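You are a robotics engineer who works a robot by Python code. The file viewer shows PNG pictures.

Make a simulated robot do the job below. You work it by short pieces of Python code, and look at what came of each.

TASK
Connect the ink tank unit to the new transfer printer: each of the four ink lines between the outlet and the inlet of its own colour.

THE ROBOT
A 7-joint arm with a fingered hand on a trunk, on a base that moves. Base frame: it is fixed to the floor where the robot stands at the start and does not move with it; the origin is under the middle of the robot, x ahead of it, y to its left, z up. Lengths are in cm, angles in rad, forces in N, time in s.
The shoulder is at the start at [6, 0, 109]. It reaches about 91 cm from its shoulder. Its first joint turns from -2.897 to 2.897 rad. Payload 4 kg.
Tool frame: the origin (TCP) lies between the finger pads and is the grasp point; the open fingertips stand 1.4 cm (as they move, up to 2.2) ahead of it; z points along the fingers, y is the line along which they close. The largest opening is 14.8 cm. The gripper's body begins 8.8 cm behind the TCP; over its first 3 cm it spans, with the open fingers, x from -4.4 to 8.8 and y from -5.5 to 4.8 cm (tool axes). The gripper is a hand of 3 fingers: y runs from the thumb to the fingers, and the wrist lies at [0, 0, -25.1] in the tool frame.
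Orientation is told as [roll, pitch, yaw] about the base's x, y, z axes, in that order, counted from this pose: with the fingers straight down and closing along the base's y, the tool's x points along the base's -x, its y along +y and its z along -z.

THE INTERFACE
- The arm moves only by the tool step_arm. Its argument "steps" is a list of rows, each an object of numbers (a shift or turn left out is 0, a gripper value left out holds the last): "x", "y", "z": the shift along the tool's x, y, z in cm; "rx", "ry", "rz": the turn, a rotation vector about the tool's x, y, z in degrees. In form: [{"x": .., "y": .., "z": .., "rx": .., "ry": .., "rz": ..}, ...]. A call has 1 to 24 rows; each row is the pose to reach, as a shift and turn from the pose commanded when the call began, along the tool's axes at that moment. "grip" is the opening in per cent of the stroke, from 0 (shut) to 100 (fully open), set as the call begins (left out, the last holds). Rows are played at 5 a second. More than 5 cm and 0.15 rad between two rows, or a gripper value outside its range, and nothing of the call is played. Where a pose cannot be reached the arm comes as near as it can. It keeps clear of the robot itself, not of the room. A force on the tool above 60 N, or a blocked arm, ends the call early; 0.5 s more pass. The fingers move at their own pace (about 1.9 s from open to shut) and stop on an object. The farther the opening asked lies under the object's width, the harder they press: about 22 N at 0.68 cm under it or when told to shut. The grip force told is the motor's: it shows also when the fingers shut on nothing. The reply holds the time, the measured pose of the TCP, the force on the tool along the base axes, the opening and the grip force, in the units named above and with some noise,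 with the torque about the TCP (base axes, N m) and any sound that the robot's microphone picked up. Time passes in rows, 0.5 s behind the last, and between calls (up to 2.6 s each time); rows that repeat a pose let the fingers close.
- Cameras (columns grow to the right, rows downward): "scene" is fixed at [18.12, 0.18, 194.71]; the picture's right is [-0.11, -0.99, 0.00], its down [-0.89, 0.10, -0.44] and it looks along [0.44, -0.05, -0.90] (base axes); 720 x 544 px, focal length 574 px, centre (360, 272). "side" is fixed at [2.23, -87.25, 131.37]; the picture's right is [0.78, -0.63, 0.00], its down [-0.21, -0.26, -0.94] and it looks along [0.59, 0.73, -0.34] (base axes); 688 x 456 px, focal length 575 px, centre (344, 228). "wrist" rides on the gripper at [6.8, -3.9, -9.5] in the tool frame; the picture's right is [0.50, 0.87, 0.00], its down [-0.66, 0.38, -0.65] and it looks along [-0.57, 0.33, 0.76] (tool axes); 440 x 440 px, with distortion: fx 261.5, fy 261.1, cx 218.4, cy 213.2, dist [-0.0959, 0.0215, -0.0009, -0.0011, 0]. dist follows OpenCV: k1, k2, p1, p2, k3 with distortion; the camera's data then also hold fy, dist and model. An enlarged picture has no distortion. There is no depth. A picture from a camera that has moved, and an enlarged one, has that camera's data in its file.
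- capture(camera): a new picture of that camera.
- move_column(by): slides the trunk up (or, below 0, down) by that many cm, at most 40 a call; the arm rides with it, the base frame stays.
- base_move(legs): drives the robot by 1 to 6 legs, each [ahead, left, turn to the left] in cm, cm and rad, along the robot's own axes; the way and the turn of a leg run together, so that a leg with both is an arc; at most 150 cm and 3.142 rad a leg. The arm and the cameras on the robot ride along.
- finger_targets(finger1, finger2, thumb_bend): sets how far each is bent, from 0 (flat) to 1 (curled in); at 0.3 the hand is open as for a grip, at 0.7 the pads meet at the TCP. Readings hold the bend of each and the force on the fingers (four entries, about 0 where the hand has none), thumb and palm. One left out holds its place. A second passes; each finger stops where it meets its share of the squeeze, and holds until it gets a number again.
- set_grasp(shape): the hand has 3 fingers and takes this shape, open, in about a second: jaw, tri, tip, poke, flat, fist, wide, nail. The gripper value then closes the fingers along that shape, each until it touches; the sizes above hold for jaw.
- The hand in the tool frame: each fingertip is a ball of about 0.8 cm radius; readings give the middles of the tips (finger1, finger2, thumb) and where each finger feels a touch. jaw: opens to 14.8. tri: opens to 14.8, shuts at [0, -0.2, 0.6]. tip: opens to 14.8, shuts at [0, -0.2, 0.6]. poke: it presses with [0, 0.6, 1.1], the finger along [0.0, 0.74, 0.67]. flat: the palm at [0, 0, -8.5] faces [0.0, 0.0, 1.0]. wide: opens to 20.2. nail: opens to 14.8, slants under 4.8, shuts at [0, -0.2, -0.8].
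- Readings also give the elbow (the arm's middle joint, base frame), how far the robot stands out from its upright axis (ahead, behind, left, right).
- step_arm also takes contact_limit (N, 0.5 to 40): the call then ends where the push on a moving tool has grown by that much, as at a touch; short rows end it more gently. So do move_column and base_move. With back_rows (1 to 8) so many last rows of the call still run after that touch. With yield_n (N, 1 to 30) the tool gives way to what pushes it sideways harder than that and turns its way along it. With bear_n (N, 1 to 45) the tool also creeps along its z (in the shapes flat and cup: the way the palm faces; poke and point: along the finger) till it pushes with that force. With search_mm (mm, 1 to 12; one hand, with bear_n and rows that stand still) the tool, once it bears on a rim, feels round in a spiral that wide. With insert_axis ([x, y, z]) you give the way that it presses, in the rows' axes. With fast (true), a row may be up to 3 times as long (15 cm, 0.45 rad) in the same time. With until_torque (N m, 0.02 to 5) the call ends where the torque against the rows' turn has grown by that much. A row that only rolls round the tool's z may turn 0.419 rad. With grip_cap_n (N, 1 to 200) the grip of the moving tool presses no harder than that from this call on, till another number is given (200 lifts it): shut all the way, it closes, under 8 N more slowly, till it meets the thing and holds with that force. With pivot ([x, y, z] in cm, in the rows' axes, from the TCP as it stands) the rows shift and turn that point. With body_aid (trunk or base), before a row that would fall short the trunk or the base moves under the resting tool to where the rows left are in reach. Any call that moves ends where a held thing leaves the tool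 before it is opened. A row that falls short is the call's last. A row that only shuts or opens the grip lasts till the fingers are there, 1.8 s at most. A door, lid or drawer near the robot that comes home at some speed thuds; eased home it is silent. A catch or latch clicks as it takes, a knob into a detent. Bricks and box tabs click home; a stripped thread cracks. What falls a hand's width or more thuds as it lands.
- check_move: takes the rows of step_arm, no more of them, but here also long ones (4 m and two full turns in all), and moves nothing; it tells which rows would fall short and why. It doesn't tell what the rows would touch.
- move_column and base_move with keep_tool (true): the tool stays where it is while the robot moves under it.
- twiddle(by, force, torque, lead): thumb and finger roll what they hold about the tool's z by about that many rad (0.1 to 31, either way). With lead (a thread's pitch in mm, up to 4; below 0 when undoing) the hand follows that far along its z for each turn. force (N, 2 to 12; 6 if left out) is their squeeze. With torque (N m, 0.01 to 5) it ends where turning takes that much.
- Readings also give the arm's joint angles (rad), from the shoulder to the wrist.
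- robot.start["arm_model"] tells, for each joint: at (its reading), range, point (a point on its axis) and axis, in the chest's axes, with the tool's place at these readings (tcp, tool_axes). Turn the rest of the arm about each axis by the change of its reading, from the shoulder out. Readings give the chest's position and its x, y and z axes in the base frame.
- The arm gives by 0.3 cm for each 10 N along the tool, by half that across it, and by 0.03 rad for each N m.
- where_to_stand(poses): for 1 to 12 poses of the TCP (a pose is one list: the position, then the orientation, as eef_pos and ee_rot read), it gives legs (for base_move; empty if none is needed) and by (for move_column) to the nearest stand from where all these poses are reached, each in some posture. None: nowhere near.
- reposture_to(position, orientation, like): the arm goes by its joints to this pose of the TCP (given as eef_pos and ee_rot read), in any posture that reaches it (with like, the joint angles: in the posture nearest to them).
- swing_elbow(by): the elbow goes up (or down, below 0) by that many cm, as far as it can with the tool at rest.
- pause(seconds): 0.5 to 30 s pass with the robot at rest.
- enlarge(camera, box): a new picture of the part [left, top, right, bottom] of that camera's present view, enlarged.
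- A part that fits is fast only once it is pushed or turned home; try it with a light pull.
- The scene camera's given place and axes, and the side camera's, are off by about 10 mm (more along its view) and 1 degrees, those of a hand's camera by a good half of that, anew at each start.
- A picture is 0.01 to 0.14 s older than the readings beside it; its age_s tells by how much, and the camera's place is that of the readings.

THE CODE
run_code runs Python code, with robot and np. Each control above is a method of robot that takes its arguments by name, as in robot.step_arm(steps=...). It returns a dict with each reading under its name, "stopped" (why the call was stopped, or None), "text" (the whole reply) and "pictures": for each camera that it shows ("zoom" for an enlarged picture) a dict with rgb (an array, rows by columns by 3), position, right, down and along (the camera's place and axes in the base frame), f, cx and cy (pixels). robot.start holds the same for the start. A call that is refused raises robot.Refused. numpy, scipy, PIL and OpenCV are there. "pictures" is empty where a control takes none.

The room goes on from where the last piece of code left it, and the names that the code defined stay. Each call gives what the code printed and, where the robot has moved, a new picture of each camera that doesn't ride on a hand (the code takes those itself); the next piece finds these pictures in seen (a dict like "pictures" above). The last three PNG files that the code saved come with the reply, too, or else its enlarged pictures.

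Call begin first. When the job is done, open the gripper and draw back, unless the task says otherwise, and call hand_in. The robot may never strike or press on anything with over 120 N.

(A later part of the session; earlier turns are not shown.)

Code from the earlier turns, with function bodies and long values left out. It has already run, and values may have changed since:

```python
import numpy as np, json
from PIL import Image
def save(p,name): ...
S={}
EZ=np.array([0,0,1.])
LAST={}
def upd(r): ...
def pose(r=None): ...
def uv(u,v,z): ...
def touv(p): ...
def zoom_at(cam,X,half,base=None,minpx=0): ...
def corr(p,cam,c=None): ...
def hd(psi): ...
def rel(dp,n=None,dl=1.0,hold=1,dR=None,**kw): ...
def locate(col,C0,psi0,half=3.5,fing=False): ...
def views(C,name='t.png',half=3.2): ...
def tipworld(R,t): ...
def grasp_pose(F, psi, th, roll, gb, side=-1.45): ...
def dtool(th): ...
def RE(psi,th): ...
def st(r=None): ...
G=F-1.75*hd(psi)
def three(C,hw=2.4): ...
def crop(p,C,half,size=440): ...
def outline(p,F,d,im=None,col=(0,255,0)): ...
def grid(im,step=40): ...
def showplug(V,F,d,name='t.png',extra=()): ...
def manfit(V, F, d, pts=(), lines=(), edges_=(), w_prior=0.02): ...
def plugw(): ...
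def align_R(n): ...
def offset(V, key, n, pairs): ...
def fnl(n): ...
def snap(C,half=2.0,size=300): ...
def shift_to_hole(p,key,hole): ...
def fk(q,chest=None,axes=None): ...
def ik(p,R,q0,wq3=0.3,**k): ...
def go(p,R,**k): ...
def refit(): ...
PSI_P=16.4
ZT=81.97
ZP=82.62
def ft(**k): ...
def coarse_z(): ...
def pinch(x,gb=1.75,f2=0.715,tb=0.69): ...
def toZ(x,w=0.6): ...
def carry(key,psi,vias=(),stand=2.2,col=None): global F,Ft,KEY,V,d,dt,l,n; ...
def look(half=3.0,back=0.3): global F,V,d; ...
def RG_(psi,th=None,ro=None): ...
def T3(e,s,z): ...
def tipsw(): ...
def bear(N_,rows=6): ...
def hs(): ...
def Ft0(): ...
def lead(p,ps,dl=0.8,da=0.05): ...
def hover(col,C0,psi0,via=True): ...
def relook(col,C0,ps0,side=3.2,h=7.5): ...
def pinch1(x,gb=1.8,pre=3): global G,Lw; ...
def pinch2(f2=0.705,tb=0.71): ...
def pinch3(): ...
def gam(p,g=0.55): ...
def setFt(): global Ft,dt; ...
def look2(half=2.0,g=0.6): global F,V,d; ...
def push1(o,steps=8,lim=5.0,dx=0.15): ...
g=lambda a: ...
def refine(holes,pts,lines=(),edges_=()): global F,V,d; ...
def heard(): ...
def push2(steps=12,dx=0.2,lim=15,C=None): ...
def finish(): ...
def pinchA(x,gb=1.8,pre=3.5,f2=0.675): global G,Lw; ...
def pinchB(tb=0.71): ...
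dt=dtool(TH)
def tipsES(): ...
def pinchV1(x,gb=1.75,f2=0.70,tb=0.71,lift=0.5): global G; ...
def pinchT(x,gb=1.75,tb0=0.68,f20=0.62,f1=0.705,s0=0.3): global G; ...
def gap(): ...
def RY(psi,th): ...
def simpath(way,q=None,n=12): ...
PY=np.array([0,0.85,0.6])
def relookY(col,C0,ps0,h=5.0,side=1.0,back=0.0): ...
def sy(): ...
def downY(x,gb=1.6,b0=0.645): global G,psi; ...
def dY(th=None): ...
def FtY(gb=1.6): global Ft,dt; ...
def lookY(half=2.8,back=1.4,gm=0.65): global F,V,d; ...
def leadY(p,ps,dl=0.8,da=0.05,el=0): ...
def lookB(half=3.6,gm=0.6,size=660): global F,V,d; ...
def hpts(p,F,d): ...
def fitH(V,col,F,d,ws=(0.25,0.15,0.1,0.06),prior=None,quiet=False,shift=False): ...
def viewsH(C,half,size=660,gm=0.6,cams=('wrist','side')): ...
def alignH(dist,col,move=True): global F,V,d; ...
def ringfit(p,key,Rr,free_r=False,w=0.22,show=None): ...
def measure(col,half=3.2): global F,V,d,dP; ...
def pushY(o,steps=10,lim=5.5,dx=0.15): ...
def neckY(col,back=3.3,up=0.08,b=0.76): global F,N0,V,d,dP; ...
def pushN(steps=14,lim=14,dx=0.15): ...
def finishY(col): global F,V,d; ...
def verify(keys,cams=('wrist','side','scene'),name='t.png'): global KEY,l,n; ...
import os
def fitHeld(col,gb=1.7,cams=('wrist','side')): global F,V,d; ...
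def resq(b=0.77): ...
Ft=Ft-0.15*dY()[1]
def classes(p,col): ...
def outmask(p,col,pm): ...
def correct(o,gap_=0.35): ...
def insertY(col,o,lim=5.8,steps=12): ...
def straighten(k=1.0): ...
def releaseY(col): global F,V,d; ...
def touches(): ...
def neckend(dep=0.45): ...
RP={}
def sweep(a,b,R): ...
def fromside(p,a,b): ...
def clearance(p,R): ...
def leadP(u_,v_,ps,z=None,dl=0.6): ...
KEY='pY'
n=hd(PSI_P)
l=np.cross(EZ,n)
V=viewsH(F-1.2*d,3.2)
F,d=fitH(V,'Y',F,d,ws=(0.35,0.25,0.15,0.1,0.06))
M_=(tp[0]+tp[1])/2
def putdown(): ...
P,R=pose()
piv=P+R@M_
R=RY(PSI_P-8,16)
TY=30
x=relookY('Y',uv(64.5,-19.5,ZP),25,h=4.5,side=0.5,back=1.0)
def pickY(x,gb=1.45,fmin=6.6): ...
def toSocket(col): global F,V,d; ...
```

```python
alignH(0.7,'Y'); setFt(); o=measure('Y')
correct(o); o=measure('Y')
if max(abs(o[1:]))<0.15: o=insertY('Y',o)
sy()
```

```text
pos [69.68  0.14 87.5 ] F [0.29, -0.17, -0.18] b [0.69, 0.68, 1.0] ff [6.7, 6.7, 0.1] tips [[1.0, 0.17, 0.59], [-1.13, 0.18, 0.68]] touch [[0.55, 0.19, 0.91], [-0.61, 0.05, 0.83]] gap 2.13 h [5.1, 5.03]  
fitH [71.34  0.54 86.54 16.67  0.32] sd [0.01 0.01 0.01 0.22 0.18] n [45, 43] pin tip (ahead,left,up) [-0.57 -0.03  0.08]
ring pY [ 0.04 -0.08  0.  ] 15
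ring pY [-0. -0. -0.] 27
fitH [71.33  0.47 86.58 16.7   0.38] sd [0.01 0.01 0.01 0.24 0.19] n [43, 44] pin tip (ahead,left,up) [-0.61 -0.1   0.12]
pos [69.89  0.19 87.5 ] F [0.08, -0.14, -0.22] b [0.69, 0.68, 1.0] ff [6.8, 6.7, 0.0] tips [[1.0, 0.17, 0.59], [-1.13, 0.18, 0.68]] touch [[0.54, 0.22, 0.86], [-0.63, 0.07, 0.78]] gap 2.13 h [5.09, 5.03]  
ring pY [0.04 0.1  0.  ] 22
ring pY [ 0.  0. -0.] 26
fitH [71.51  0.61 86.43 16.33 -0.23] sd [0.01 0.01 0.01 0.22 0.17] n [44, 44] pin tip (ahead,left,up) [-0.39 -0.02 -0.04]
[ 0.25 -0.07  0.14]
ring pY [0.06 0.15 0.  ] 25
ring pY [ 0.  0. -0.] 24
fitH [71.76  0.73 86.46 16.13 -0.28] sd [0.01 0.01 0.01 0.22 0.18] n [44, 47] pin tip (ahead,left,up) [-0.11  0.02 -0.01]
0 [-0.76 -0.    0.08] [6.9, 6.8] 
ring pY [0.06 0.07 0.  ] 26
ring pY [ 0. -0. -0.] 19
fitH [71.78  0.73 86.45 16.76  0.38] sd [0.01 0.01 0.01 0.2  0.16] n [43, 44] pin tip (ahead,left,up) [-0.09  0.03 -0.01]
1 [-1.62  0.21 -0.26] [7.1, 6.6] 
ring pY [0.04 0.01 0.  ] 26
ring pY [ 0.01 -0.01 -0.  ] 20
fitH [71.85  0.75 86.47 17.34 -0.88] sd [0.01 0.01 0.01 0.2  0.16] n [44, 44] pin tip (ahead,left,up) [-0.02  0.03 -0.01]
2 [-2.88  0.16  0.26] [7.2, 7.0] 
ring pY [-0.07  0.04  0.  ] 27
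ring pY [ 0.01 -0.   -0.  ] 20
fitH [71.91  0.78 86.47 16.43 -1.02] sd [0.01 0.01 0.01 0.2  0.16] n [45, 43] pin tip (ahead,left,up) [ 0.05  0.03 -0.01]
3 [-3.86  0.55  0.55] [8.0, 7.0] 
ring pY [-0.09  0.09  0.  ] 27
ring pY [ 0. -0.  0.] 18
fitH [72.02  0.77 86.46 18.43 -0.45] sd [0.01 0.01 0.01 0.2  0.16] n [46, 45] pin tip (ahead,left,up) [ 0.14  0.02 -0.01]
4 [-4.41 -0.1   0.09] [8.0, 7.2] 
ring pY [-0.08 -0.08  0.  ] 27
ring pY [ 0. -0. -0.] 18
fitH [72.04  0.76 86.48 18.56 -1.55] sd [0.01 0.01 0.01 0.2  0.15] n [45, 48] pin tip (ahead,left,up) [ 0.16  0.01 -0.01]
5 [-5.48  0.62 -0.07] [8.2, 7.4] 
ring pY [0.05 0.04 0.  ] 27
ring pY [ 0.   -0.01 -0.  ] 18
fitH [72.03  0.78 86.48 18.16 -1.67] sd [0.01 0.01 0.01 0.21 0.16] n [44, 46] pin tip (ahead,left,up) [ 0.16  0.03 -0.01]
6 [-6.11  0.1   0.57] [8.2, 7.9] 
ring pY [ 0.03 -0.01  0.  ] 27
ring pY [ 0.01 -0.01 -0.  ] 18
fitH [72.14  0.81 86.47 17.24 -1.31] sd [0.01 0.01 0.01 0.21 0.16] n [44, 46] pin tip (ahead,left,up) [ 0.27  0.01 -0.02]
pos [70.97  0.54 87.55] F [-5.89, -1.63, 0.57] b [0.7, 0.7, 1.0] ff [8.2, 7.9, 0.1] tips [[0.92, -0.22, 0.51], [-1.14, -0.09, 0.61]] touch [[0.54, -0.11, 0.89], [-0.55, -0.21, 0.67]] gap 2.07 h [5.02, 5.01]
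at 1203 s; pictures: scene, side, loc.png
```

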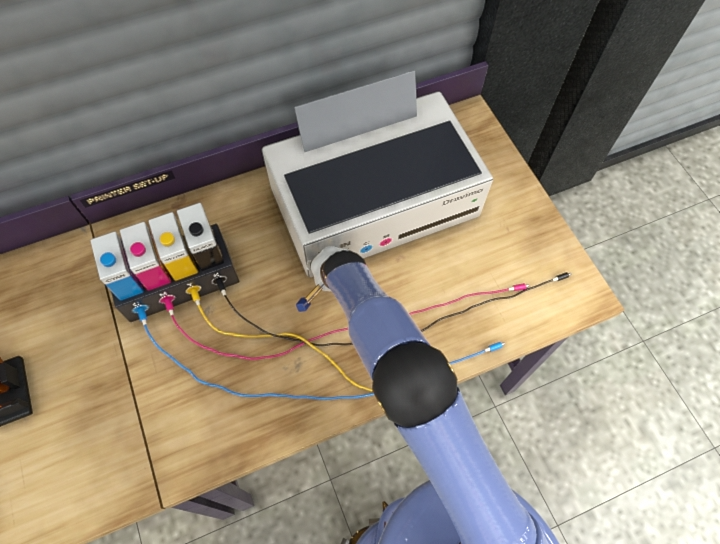

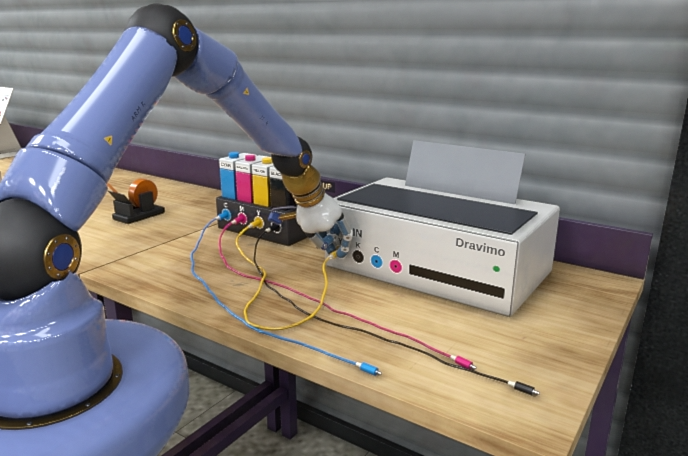

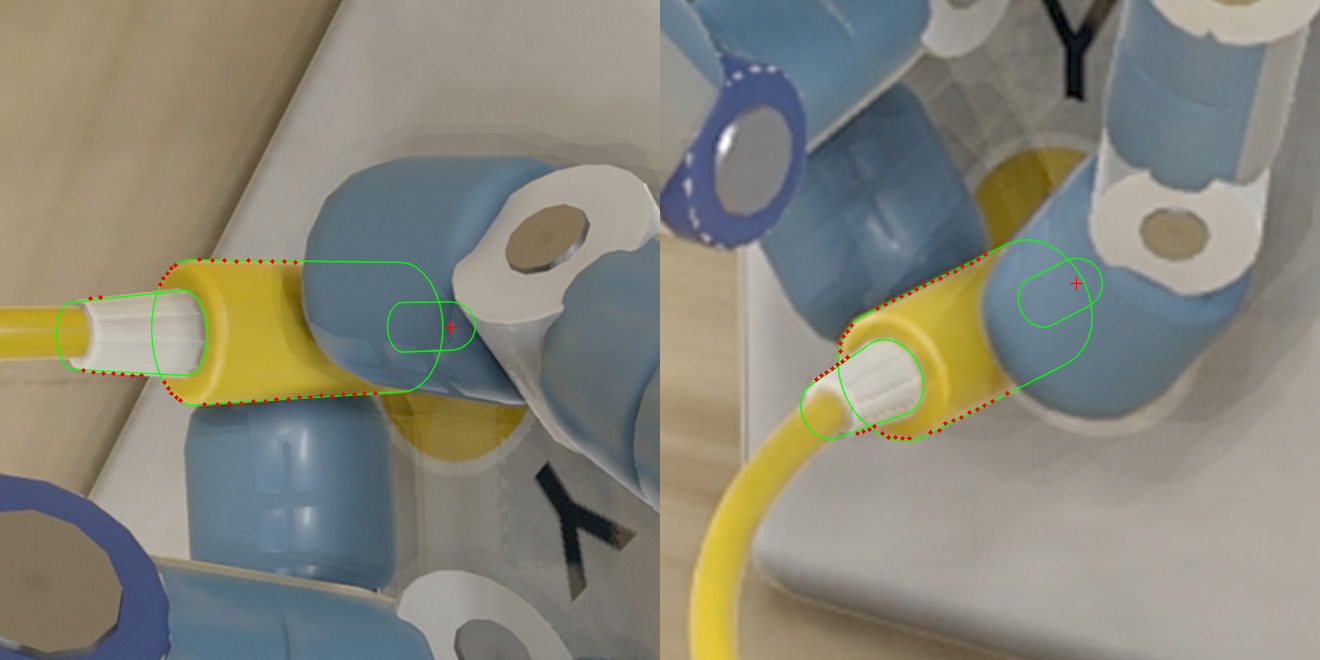

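```python
for i in range(2):
    rel(0.15*n,n=2,hold=3,contact_limit=6); print(i,fnl(n),end=' '); sy(); o=measure('Y')
    if fnl(n)[0]<-7.2: break
releaseY('Y')
```

```text
0 [-6.38  0.07  0.47] pos [71.03  0.59 87.71] F [-6.14, -1.73, 0.47] b [0.71, 0.7, 1.0] ff [8.3, 7.7, 0.0] tips [[1.0, -0.25, 0.45], [-1.1, -0.2, 0.6]] touch [[0.5, -0.22, 0.83], [-0.6, -0.39, 0.71]] gap 2.11 h [5.22, 5.12]  
ring pY [0.07 0.07 0.  ] 25
ring pY [ 0. -0. -0.] 15
fitH [72.13  0.82 86.48 17.43 -1.89] sd [0.01 0.01 0.01 0.19 0.14] n [47, 45] pin tip (ahead,left,up) [ 0.26  0.03 -0.01]
1 [-7.03  0.17  1.18] pos [71.08  0.49 87.56] F [-6.79, -1.82, 1.18] b [0.71, 0.7, 1.0] ff [8.3, 7.9, 0.0] tips [[0.94, -0.36, 0.37], [-1.16, -0.22, 0.58]] touch [[0.51, -0.25, 0.86], [-0.63, -0.34, 0.72]] gap 2.12 h [5.09, 4.98]  
ring pY [-0.06  0.06  0.  ] 22
ring pY [ 0.01 -0.    0.  ] 15
fitH [72.17  0.82 86.45 17.61 -0.03] sd [0.01 0.01 0.01 0.21 0.16] n [45, 48] pin tip (ahead,left,up) [ 0.3   0.02 -0.01]
[-0.92  0.18 -0.38]
pos [70.7   0.52 87.42] F [-1.1, 0.18, -0.16] b [0.67, 0.66, 1.0] ff [2.6, 0.1, 0.0] tips [[1.13, 0.83, 0.66], [-1.36, 0.67, 0.64]] touch [[2.44, 2.29, -0.4], None] gap 2.50 h [5.27, 5.23]  
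pos [70.16  0.35 87.59] F [0.19, 0.58, 0.13] b [0.66, 0.66, 1.0] ff [0.1, 0.0, 0.0] tips [[1.37, 0.84, 0.65], [-1.36, 0.67, 0.64]] touch [None, None] gap 2.74 h [5.45, 5.4]  
ring pY [ 0.07 -0.04  0.  ] 27
ring pY [-0.  0. -0.] 38
fitH [72.18  0.77 86.42 20.78  1.75] sd [0.01 0.01 0.01 0.18 0.16] n [53, 42] pin tip (ahead,left,up) [ 0.3   0.02 -0.02]
at 1212 s; pictures: scene, side, loc.png
```

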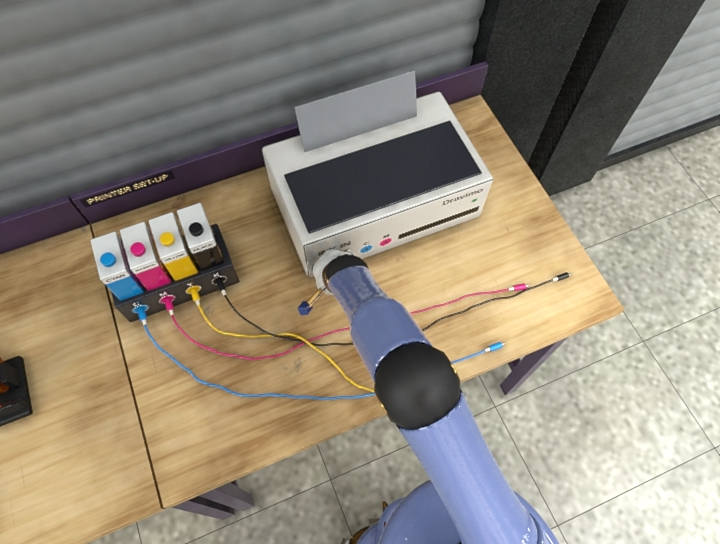

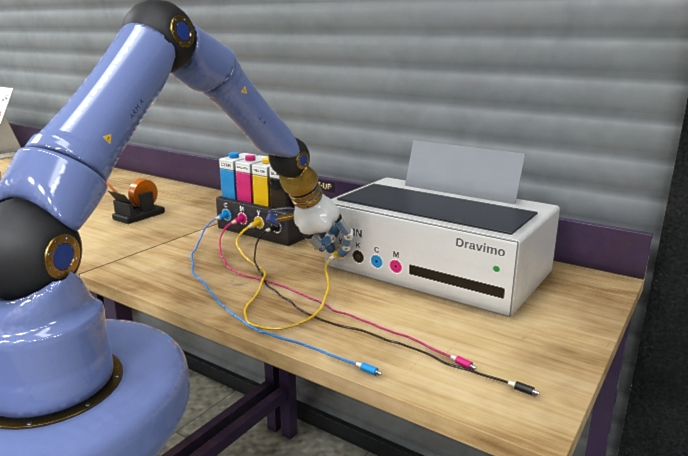

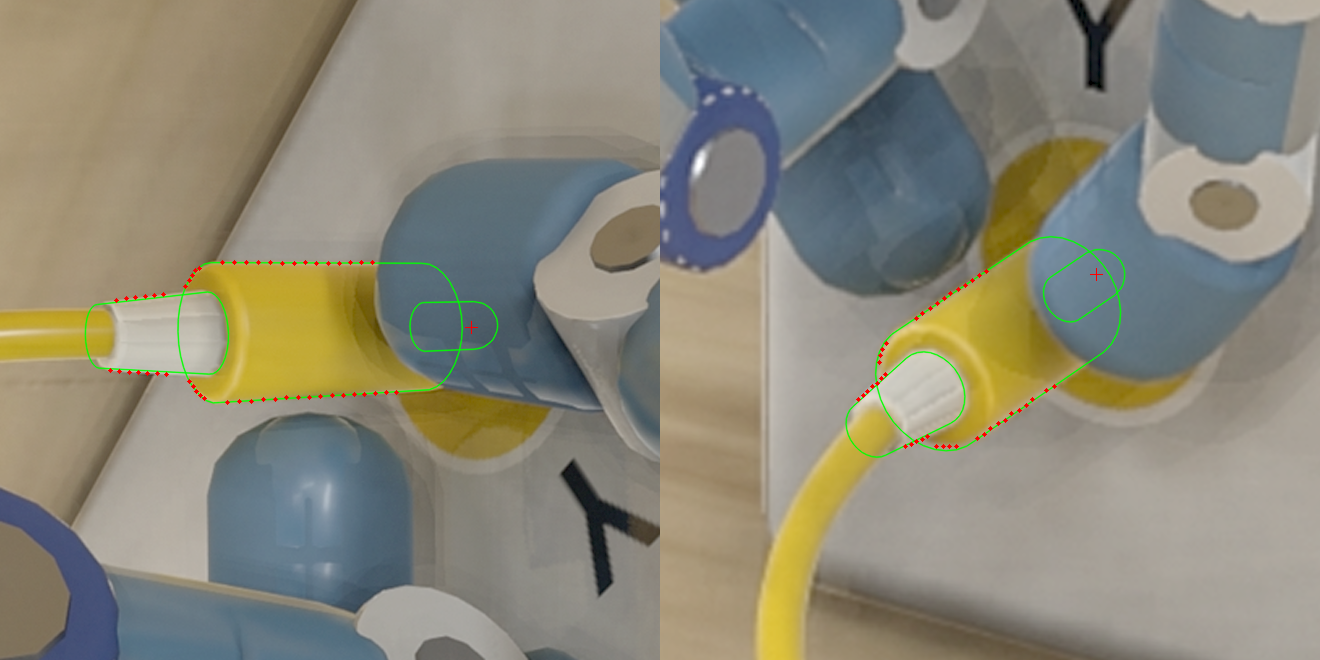

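```python
def stage2(col,back=3.15):
    global TY
    T0=TY; TY=25
    try: neckY(col,back=back,up=0.05)
    finally: TY=T0
    e=(S[KEY]-N0); e-=(e@n)*n; e[2]+=0.05; print('off axis',np.array([e@l,e[2]]))
    ft(finger1=0.77,finger2=0.77); upd(robot.pause(seconds=0.5)); sy(); print(fnl(n)); touches()
    if min(LAST['finger forces'][:2])<3.5: neckend(0.3); return False
    rel(0.3*n+0.4*e,n=3,hold=2); print(fnl(n)); rel(0.6*e+0.08*EZ+0.1*n,n=3,hold=2); print(fnl(n)); touches()
    ok=pushN(steps=14,lim=13.5); touches(); neckend(0.75 if ok else 0.45); return ok
print(stage2('Y'))
```

```text
ring pY [0.04 0.03 0.  ] 30
ring pY [ 0.  0. -0.] 31
fitH [72.2   0.79 86.46 21.85  3.57] sd [0.01 0.01 0.01 0.32 0.3 ] n [39, 30] pin tip (ahead,left,up) [0.32 0.05 0.05]
err [-0.04  0.07  0.03]
pos [68.82 -0.43 86.79] F [-0.1, 0.03, -0.15] b [0.65, 0.65, 1.0] ff [0.2, 0.0, 0.1] tips [[1.46, 0.91, 0.55], [-1.48, 0.86, 0.57]] touch [None, None] gap 2.94 h [4.7, 4.66]  
off axis [0.33 0.2 ]
pos [68.83 -0.38 86.78] F [0.12, 0.56, -0.2] b [0.72, 0.71, 1.0] ff [9.5, 8.5, 0.0] tips [[0.78, 0.13, 0.21], [-0.81, 0.24, 0.18]] touch [[0.33, 0.32, 0.71], [-0.27, 0.31, 0.44]] gap 1.59 h [4.67, 4.75]  
[ 0.27  0.5  -0.2 ]
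touch [-3.58  0.12 -0.23]
touch [-3.71 -0.48  0.01]
[-3.05 -0.34  0.47]
[-3.51 -0.67 -1.11]
touch [-3.71  0.21 -0.13]
touch [-3.68 -0.58 -0.06]
0 [-5.03 -1.   -0.91] tips at [-3.96  0.06  0.45] gap 1.64 [0.73, 0.72] [11.1, 12.0] [] 
1 [-6.62 -0.36 -0.7 ] tips at [-3.91  0.03  0.4 ] gap 1.52 [0.73, 0.72] [12.0, 10.9] [] 
2 [-7.35 -0.44 -0.35] tips at [-3.89  0.06  0.33] gap 1.51 [0.73, 0.72] [12.6, 11.3] [] 
3 [-9.53 -0.23  0.07] tips at [-3.78 -0.08  0.51] gap 1.55 [0.73, 0.72] [13.5, 12.1] [] 
4 [-10.77  -0.16   0.28] tips at [-3.74 -0.08  0.53] gap 1.63 [0.74, 0.73] [14.5, 12.3] [] 
5 [-11.31  -0.5    0.58] tips at [-3.63  0.02  0.46] gap 1.63 [0.74, 0.73] [14.5, 12.8] [] 
6 [-9.36 -0.36  0.52] tips at [-3.35 -0.04  0.54] gap 1.52 [0.74, 0.73] [13.5, 12.0] ['heard: snap'] 
7 [-10.74   0.14   0.23] tips at [-3.2  -0.08  0.51] gap 1.52 [0.74, 0.73] [14.2, 12.5] [] 
touch [-2.76  0.3   0.02]
touch [-2.94 -0.53  0.05]
ring pY [0.05 0.   0.  ] 26
ring pY [ 0. -0. -0.] 32
True
at 1231 s; pictures: scene, side, loc.png, t.png, t2.png
```

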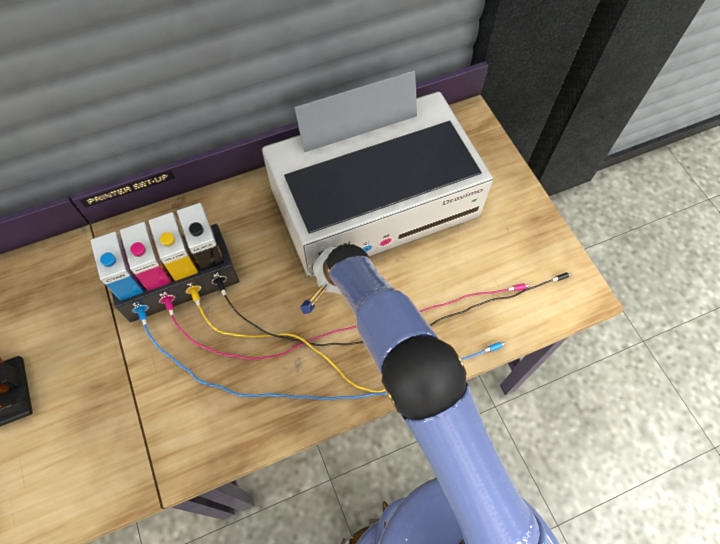

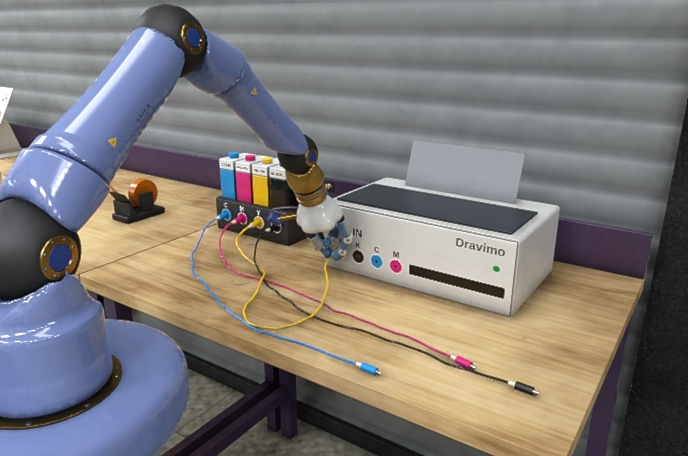

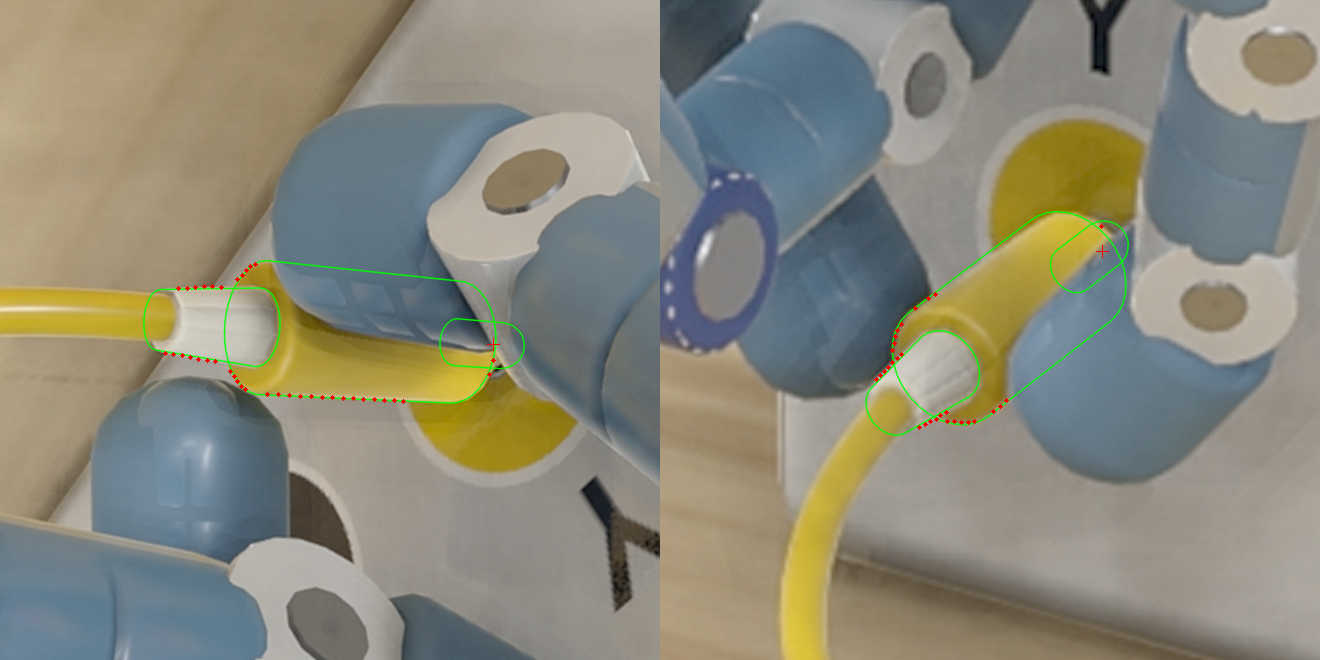

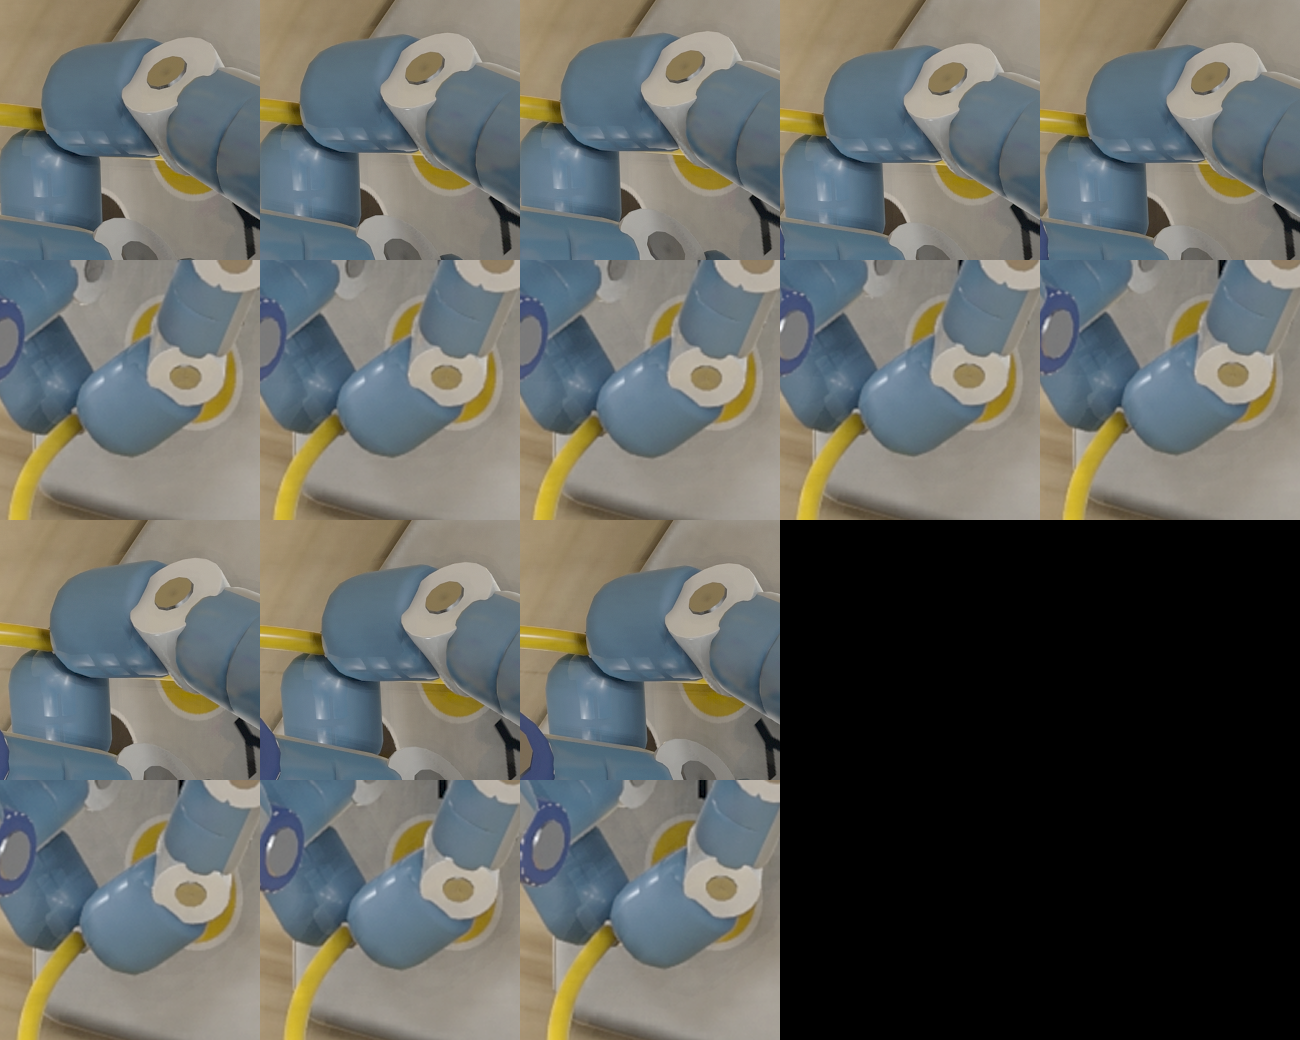

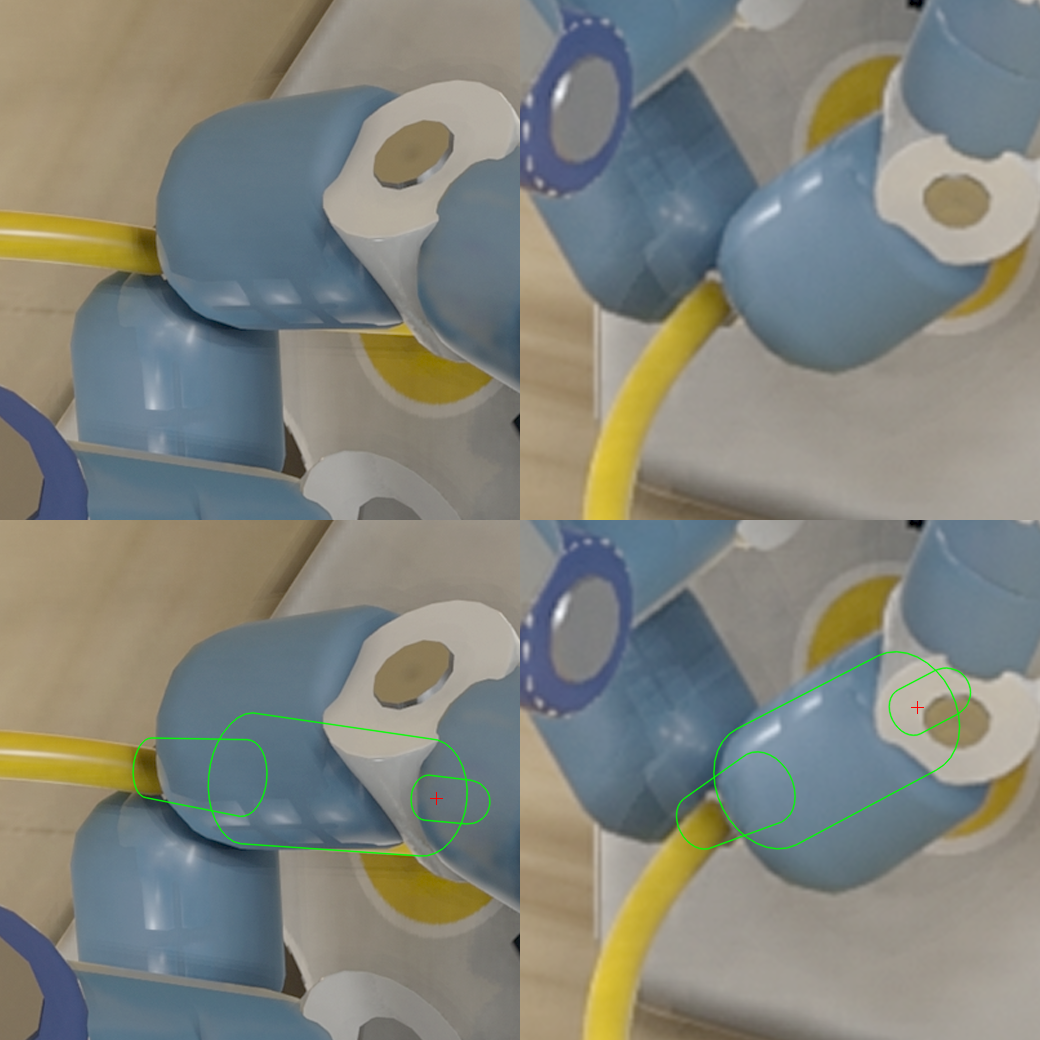

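```python
finishY('Y'); os.replace('loc.png','t2.png')
TY=30; ft(finger1=0.62,finger2=0.62)
go(uv(58,-35,ZT+12),RY(0,TY),dl=2.5); go(uv(52,-55,ZT+10),RY(-50,TY),dl=2.5,da=0.08); print(LAST['joint angles'],LAST['elbow'])
sd_=corr(zoom_at('side',uv(50,-60,ZP),9),'side'); save(sd_,'sd.png')
x=relookY('K',*RP['K'],h=4.5,side=0.5,back=0.8); print(LAST['joint angles'])
```

```text
-8.8 -5.2 -4.3 -3.6 -1.0 0.0 1.6 2.2 3.6 [] None
pos [69.18  0.   87.13] F [0.13, -0.15, -0.06] b [0.63, 0.63, 1.0] ff [0.0, 0.0, 0.0] tips [[1.85, 1.02, 0.55], [-1.74, 1.05, 0.62]] touch [None, None] gap 3.59 h [5.09, 5.05]  
pos [68.45 -0.29 89.16] F [-0.29, -0.18, -0.03] b [0.63, 0.63, 1.0] ff [0.0, 0.0, 0.0] tips [[1.86, 0.96, 0.62], [-1.74, 1.05, 0.62]] touch [None, None] gap 3.60 h [7.03, 7.08]  
ring: too few
ring pY [-0. -0.  0.] 47
fitH [72.58  0.96 86.46 17.63  1.17] sd [0.01 0.01 0.01 0.35 0.33] n [39, 30] pin tip (ahead,left,up) [0.73 0.04 0.01]
pos [66.97 -0.74 93.27] F [-0.2, 0.7, -0.1] b [0.63, 0.63, 1.0] ff [0.0, 0.0, 0.1] tips [[1.86, 0.96, 0.62], [-1.74, 1.05, 0.62]] touch [None, None] gap 3.60 h [11.14, 11.19]  
[-0.424, 0.744, -0.794, 1.806, 0.414, 0.38, 0.408] [34.69, -13.72, 132.02]
plug K [ 66.59 -50.96  82.38 -76.33  -0.  ] iou 0.61 sd [0.01 0.04 0.03 0.22 0.  ]
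front at [ 50.36 -66.91  82.62]
[-0.288, 1.052, -0.895, 1.513, 0.548, 0.571, 0.66]
at 1256 s; pictures: scene, side, sd.png, w.png, loc.png
```

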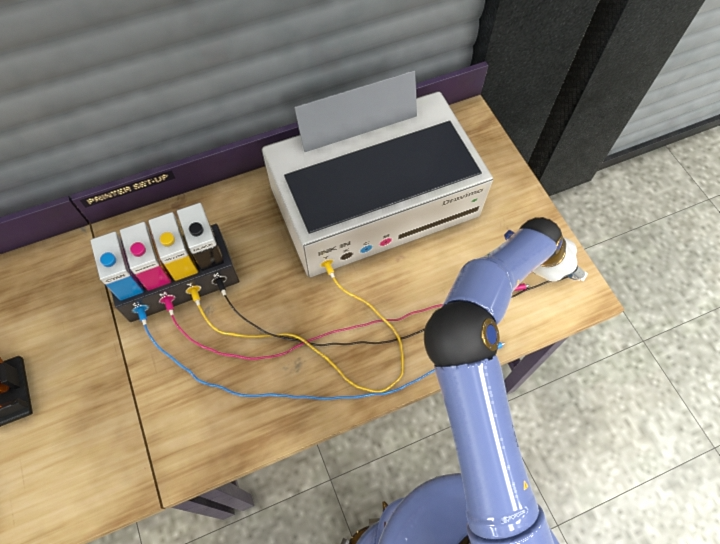

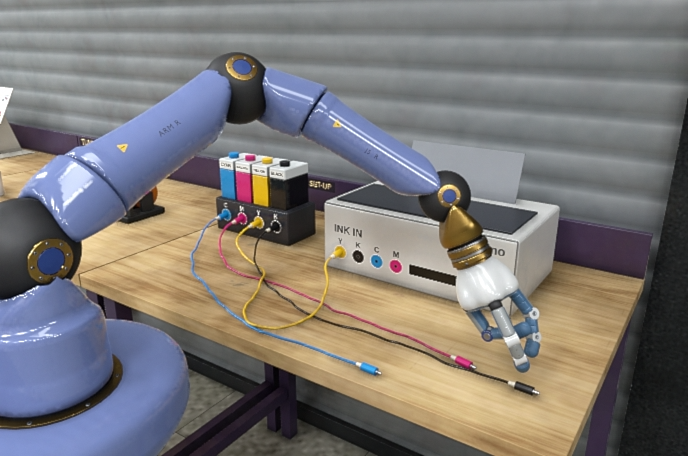

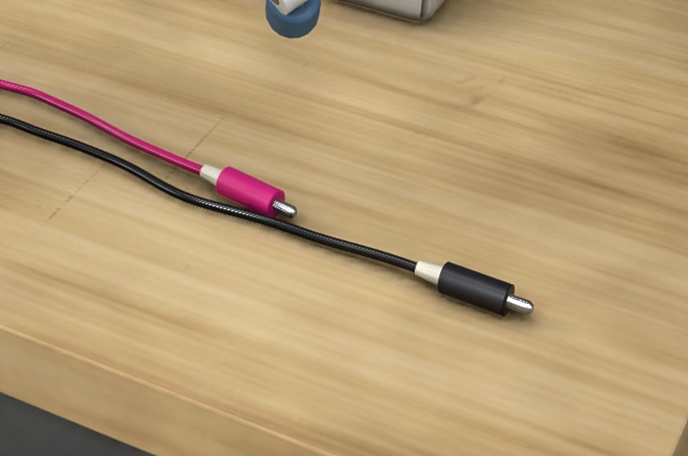

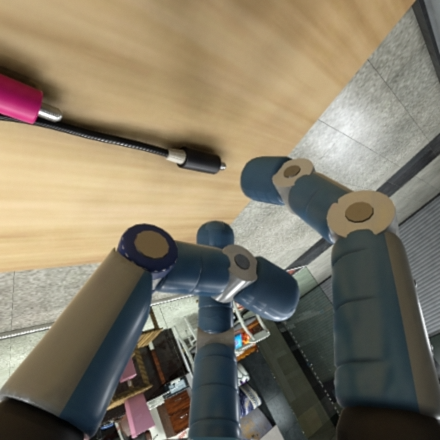

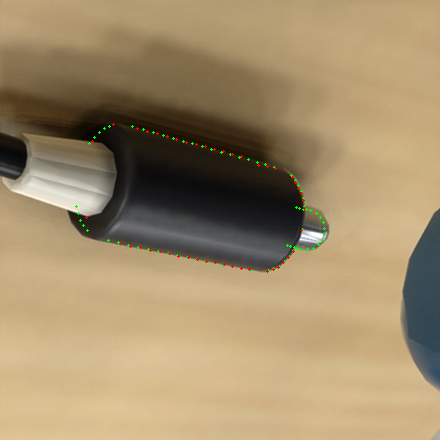

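```python
KEY='pK'
pickY(x,gb=1.5); fitHeld('K',gb=1.55)
```

```text
clear 10.8
pos [ 65.99 -48.32  83.99] F [-0.08, 0.33, -0.38] b [0.64, 0.64, 1.0] ff [0.0, 0.0, 0.0] tips [[1.64, 0.9, 0.58], [-1.6, 0.89, 0.62]] touch [None, None] gap 3.24 h [1.97, 1.93]  
pos [ 65.99 -48.23  83.01] F [-0.5, -0.2, 0.1] b [0.64, 0.64, 1.0] ff [0.5, 0.3, 0.0] tips [[1.64, 0.9, 0.58], [-1.68, 0.99, 0.57]] touch [[1.76, 0.5, 1.38], None] gap 3.32 h [0.99, 1.04] STOP stopped in row 16: the force on the tool changed by as much  
pos [ 65.82 -48.19  83.22] F [-1.59, -0.45, 6.85] b [0.65, 0.67, 1.0] ff [2.7, 8.4, 0.1] tips [[1.35, 0.69, 0.84], [-1.03, 0.69, 0.85]] touch [[0.68, 0.65, 1.03], [-0.92, 0.31, 1.39]] gap 2.38 h [0.87, 0.86]  
pos [ 66.01 -48.26  83.51] F [-0.27, 0.0, 0.66] b [0.66, 0.69, 1.0] ff [2.0, 2.7, 0.0] tips [[1.32, 0.67, 0.71], [-0.82, 0.26, 0.84]] touch [[0.72, 0.61, 0.92], [-0.33, 0.29, 1.01]] gap 2.18 h [1.26, 0.94]  
pos [ 65.98 -48.24  83.51] F [-0.1, -1.2, 1.5] b [0.66, 0.68, 1.0] ff [2.4, 2.7, 0.1] tips [[1.32, 0.67, 0.71], [-0.82, 0.26, 0.84]] touch [[0.79, 0.61, 0.89], [-0.21, 0.35, 0.94]] gap 2.18 h [1.26, 0.94] STOP stopped in row 3: the force on the tool changed by as much a 
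pos [ 66.01 -48.17  83.5 ] F [0.54, -1.03, 1.67] b [0.68, 0.69, 1.0] ff [5.9, 5.6, 0.1] tips [[0.97, 0.5, 0.56], [-0.93, 0.2, 0.7]] touch [[0.46, 0.38, 0.76], [-0.46, 0.1, 0.88]] gap 1.93 h [1.3, 1.02]  
pos [ 66.04 -48.38  84.05] F [-0.12, -0.03, -0.26] b [0.68, 0.69, 1.0] ff [5.3, 5.0, 0.1] tips [[0.97, 0.5, 0.56], [-1.02, 0.11, 0.69]] touch [[0.42, 0.31, 0.86], [-0.51, 0.08, 0.88]] gap 2.03 h [1.85, 1.54]  
pos [ 65.93 -48.21  83.55] F [-0.6, 0.0, 0.6] b [0.68, 0.69, 1.0] ff [5.7, 5.3, 0.0] tips [[0.97, 0.5, 0.56], [-1.02, 0.11, 0.69]] touch [[0.52, 0.4, 0.88], [-0.49, 0.0, 0.87]] gap 2.03 h [1.35, 1.04] STOP stopped in row 10: the force on the tool changed by as much  
pos [ 65.93 -48.23  83.55] F [0.41, -0.22, 0.55] b [0.69, 0.69, 1.0] ff [7.3, 6.7, 0.0] tips [[1.0, 0.43, 0.45], [-0.95, 0.06, 0.56]] touch [[0.48, 0.32, 0.92], [-0.49, -0.03, 0.81]] gap 1.99 h [1.41, 1.12]  
pos [ 66.01 -48.1   84.1 ] F [0.03, -0.03, 0.07] b [0.69, 0.69, 1.0] ff [6.7, 6.7, 0.0] tips [[1.0, 0.43, 0.45], [-0.95, 0.06, 0.56]] touch [[0.45, 0.23, 0.75], [-0.48, -0.01, 0.81]] gap 1.99 h [1.96, 1.67]  
fitH [ 66.36 -49.99  83.01 -80.46  -2.18] sd [0.01 0.02 0.01 0.31 0.24] n [16, 18] pin tip (ahead,left,up) [-20.62 -43.49  -3.48]
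Ft [-0.11  1.12  1.9 ] [-0.07  0.84  0.53]
at 1277 s; pictures: scene, side, t.png, loc.png
```

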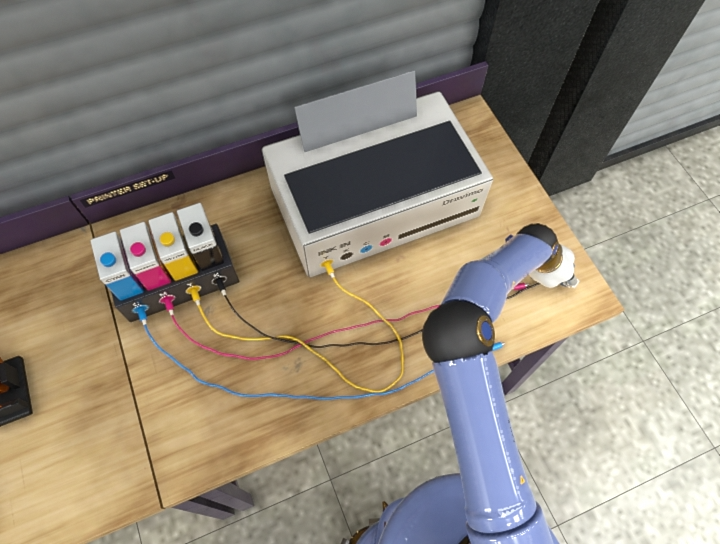

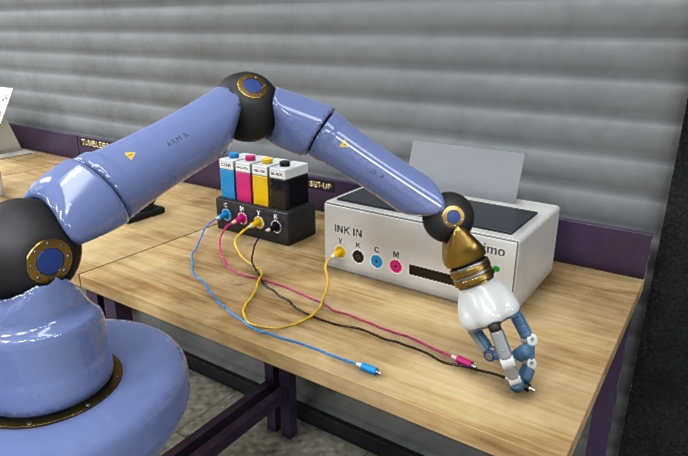

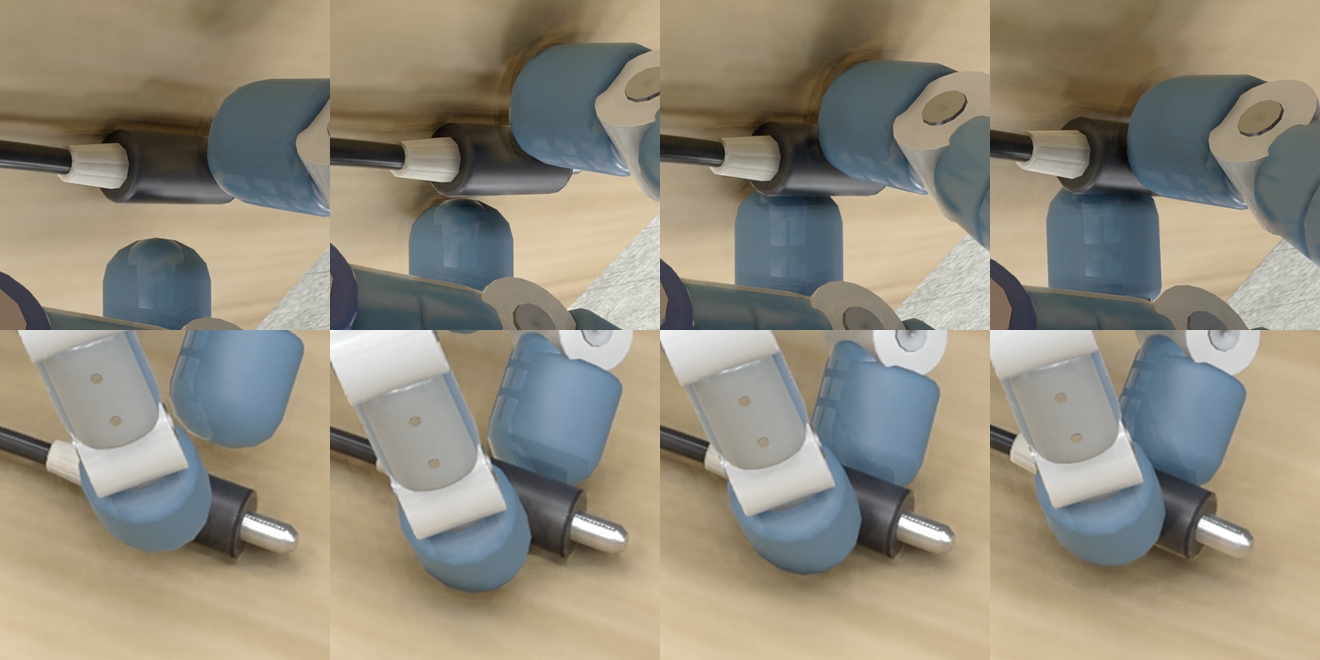

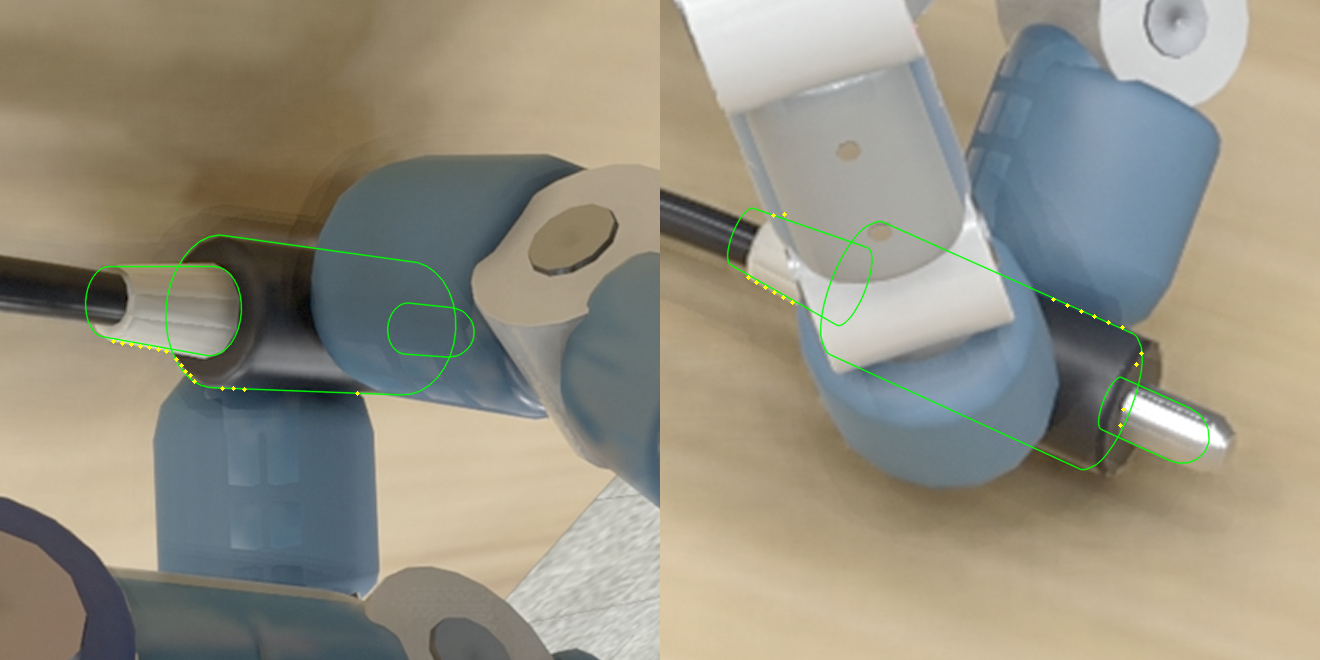

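```python
leadP(50.5,-65.5,-70,z=ZP+1.5,dl=0.5); leadP(52,-64.5,-58,z=ZP+3.3,dl=0.5); leadP(57,-61,-32,z=ZP+3.3); leadP(61,-55,-8,z=ZP+2.5); leadP(63.5,-47,15,z=ZP+1.6)
```

```text
pos [ 65.8  -47.59  85.46] F [0.3, 0.0, 0.3] b [0.69, 0.69, 1.0] ff [6.8, 6.7, 0.0] tips [[1.0, 0.43, 0.45], [-0.95, 0.06, 0.56]] touch [[0.52, 0.26, 0.78], [-0.46, -0.07, 0.76]] gap 1.99 h [3.32, 3.03]  
[-0.246, 1.018, -0.805, 1.587, 0.539, 0.442, 0.548] 12.2
pos [ 66.38 -46.38  86.84] F [0.0, 1.1, -0.2] b [0.69, 0.69, 1.0] ff [6.8, 6.5, 0.0] tips [[0.96, 0.25, 0.57], [-0.95, 0.06, 0.56]] touch [[0.57, 0.32, 0.78], [-0.49, 0.0, 0.85]] gap 1.92 h [4.5, 4.42]  
[-0.183, 0.897, -0.684, 1.655, 0.489, 0.34, 0.328] 12.7
pos [ 69.91 -42.19  86.92] F [0.3, 0.8, 0.2] b [0.69, 0.69, 1.0] ff [6.7, 6.4, 0.0] tips [[0.96, 0.25, 0.57], [-0.95, 0.06, 0.56]] touch [[0.54, 0.31, 0.81], [-0.49, 0.04, 0.74]] gap 1.92 h [4.58, 4.49]  
[0.098, 0.78, -0.279, 1.665, 0.38, 0.218, -0.115] 11.1
pos [ 71.73 -36.03  86.06] F [0.3, 0.5, 0.7] b [0.69, 0.69, 1.0] ff [6.7, 6.6, 0.1] tips [[0.96, 0.25, 0.57], [-0.95, 0.06, 0.56]] touch [[0.49, 0.27, 0.8], [-0.47, -0.01, 0.72]] gap 1.92 h [3.71, 3.64]  
[0.325, 0.78, 0.075, 1.66, 0.255, 0.201, -0.457] 9.1
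pos [ 72.11 -28.39  85.56] F [1.1, 0.2, 0.5] b [0.69, 0.69, 1.0] ff [6.5, 6.5, 0.0] tips [[0.96, 0.25, 0.57], [-0.95, 0.06, 0.56]] touch [[0.53, 0.26, 0.99], [-0.46, 0.0, 0.74]] gap 1.92 h [3.22, 3.14]  
[0.476, 0.834, 0.361, 1.648, 0.129, 0.255, -0.745] 7.4
at 1288 s; pictures: scene, side
```

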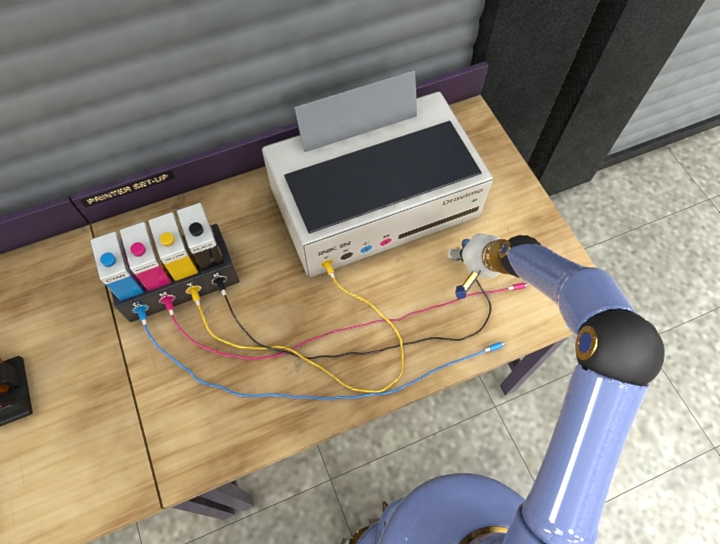

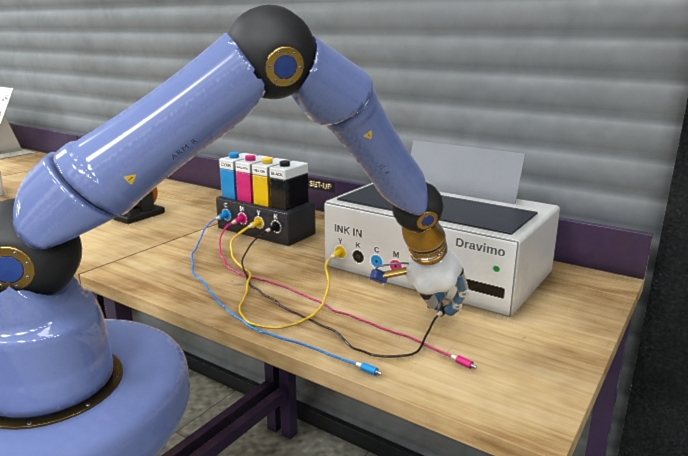

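```python
leadP(65,-39,28,z=ZP+1.6); leadP(65.5,-32,30,z=ZP+2.2); leadP(66,-27.5,26,z=S[KEY][2]); toSocket('K')
```

```text
pos [ 71.4  -20.74  85.28] F [0.3, -0.3, -1.2] b [0.69, 0.69, 1.0] ff [6.6, 6.5, 0.0] tips [[0.96, 0.25, 0.57], [-0.95, 0.06, 0.56]] touch [[0.49, 0.3, 0.86], [-0.45, -0.02, 0.82]] gap 1.92 h [2.94, 2.86]  
[0.438, 0.852, 0.45, 1.665, 0.075, 0.279, -0.829] 5.4
STOPPED stopped in row 6: the held thing left the tool; the commanded pose is now the measured one
Traceback (most recent call last):
  File "code173", line 1, in <module>
    leadP(65,-39,28,z=ZP+1.6); leadP(65.5,-32,30,z=ZP+2.2); leadP(66,-27.5,26,z=S[KEY][2]); toSocket('K')
                               ~~~~~^^^^^^^^^^^^^^^^^^^^^^
  File "code156", line 6, in leadP
    leadY(uv(u_,v_,z),ps-yaw,dl=dl); print(LAST['joint angles'],c)
    ~~~~~^^^^^^^^^^^^^^^^^^^^^^^^^^
  File "code113", line 3, in leadY
    R=RY(ps,TY+el); go(p-R@Ft,R,dl=dl,da=da); sy()
                    ~~^^^^^^^^^^^^^^^^^^^^^^
  File "code52", line 7, in go
    if r['stopped']: raise RuntimeError(r['stopped'])
                     ^^^^^^^^^^^^^^^^^^^^^^^^^^^^^^^^
RuntimeError: stopped in row 6: the held thing left the tool; the commanded pose is now the measured one
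at 1292 s; pictures: scene, side
```

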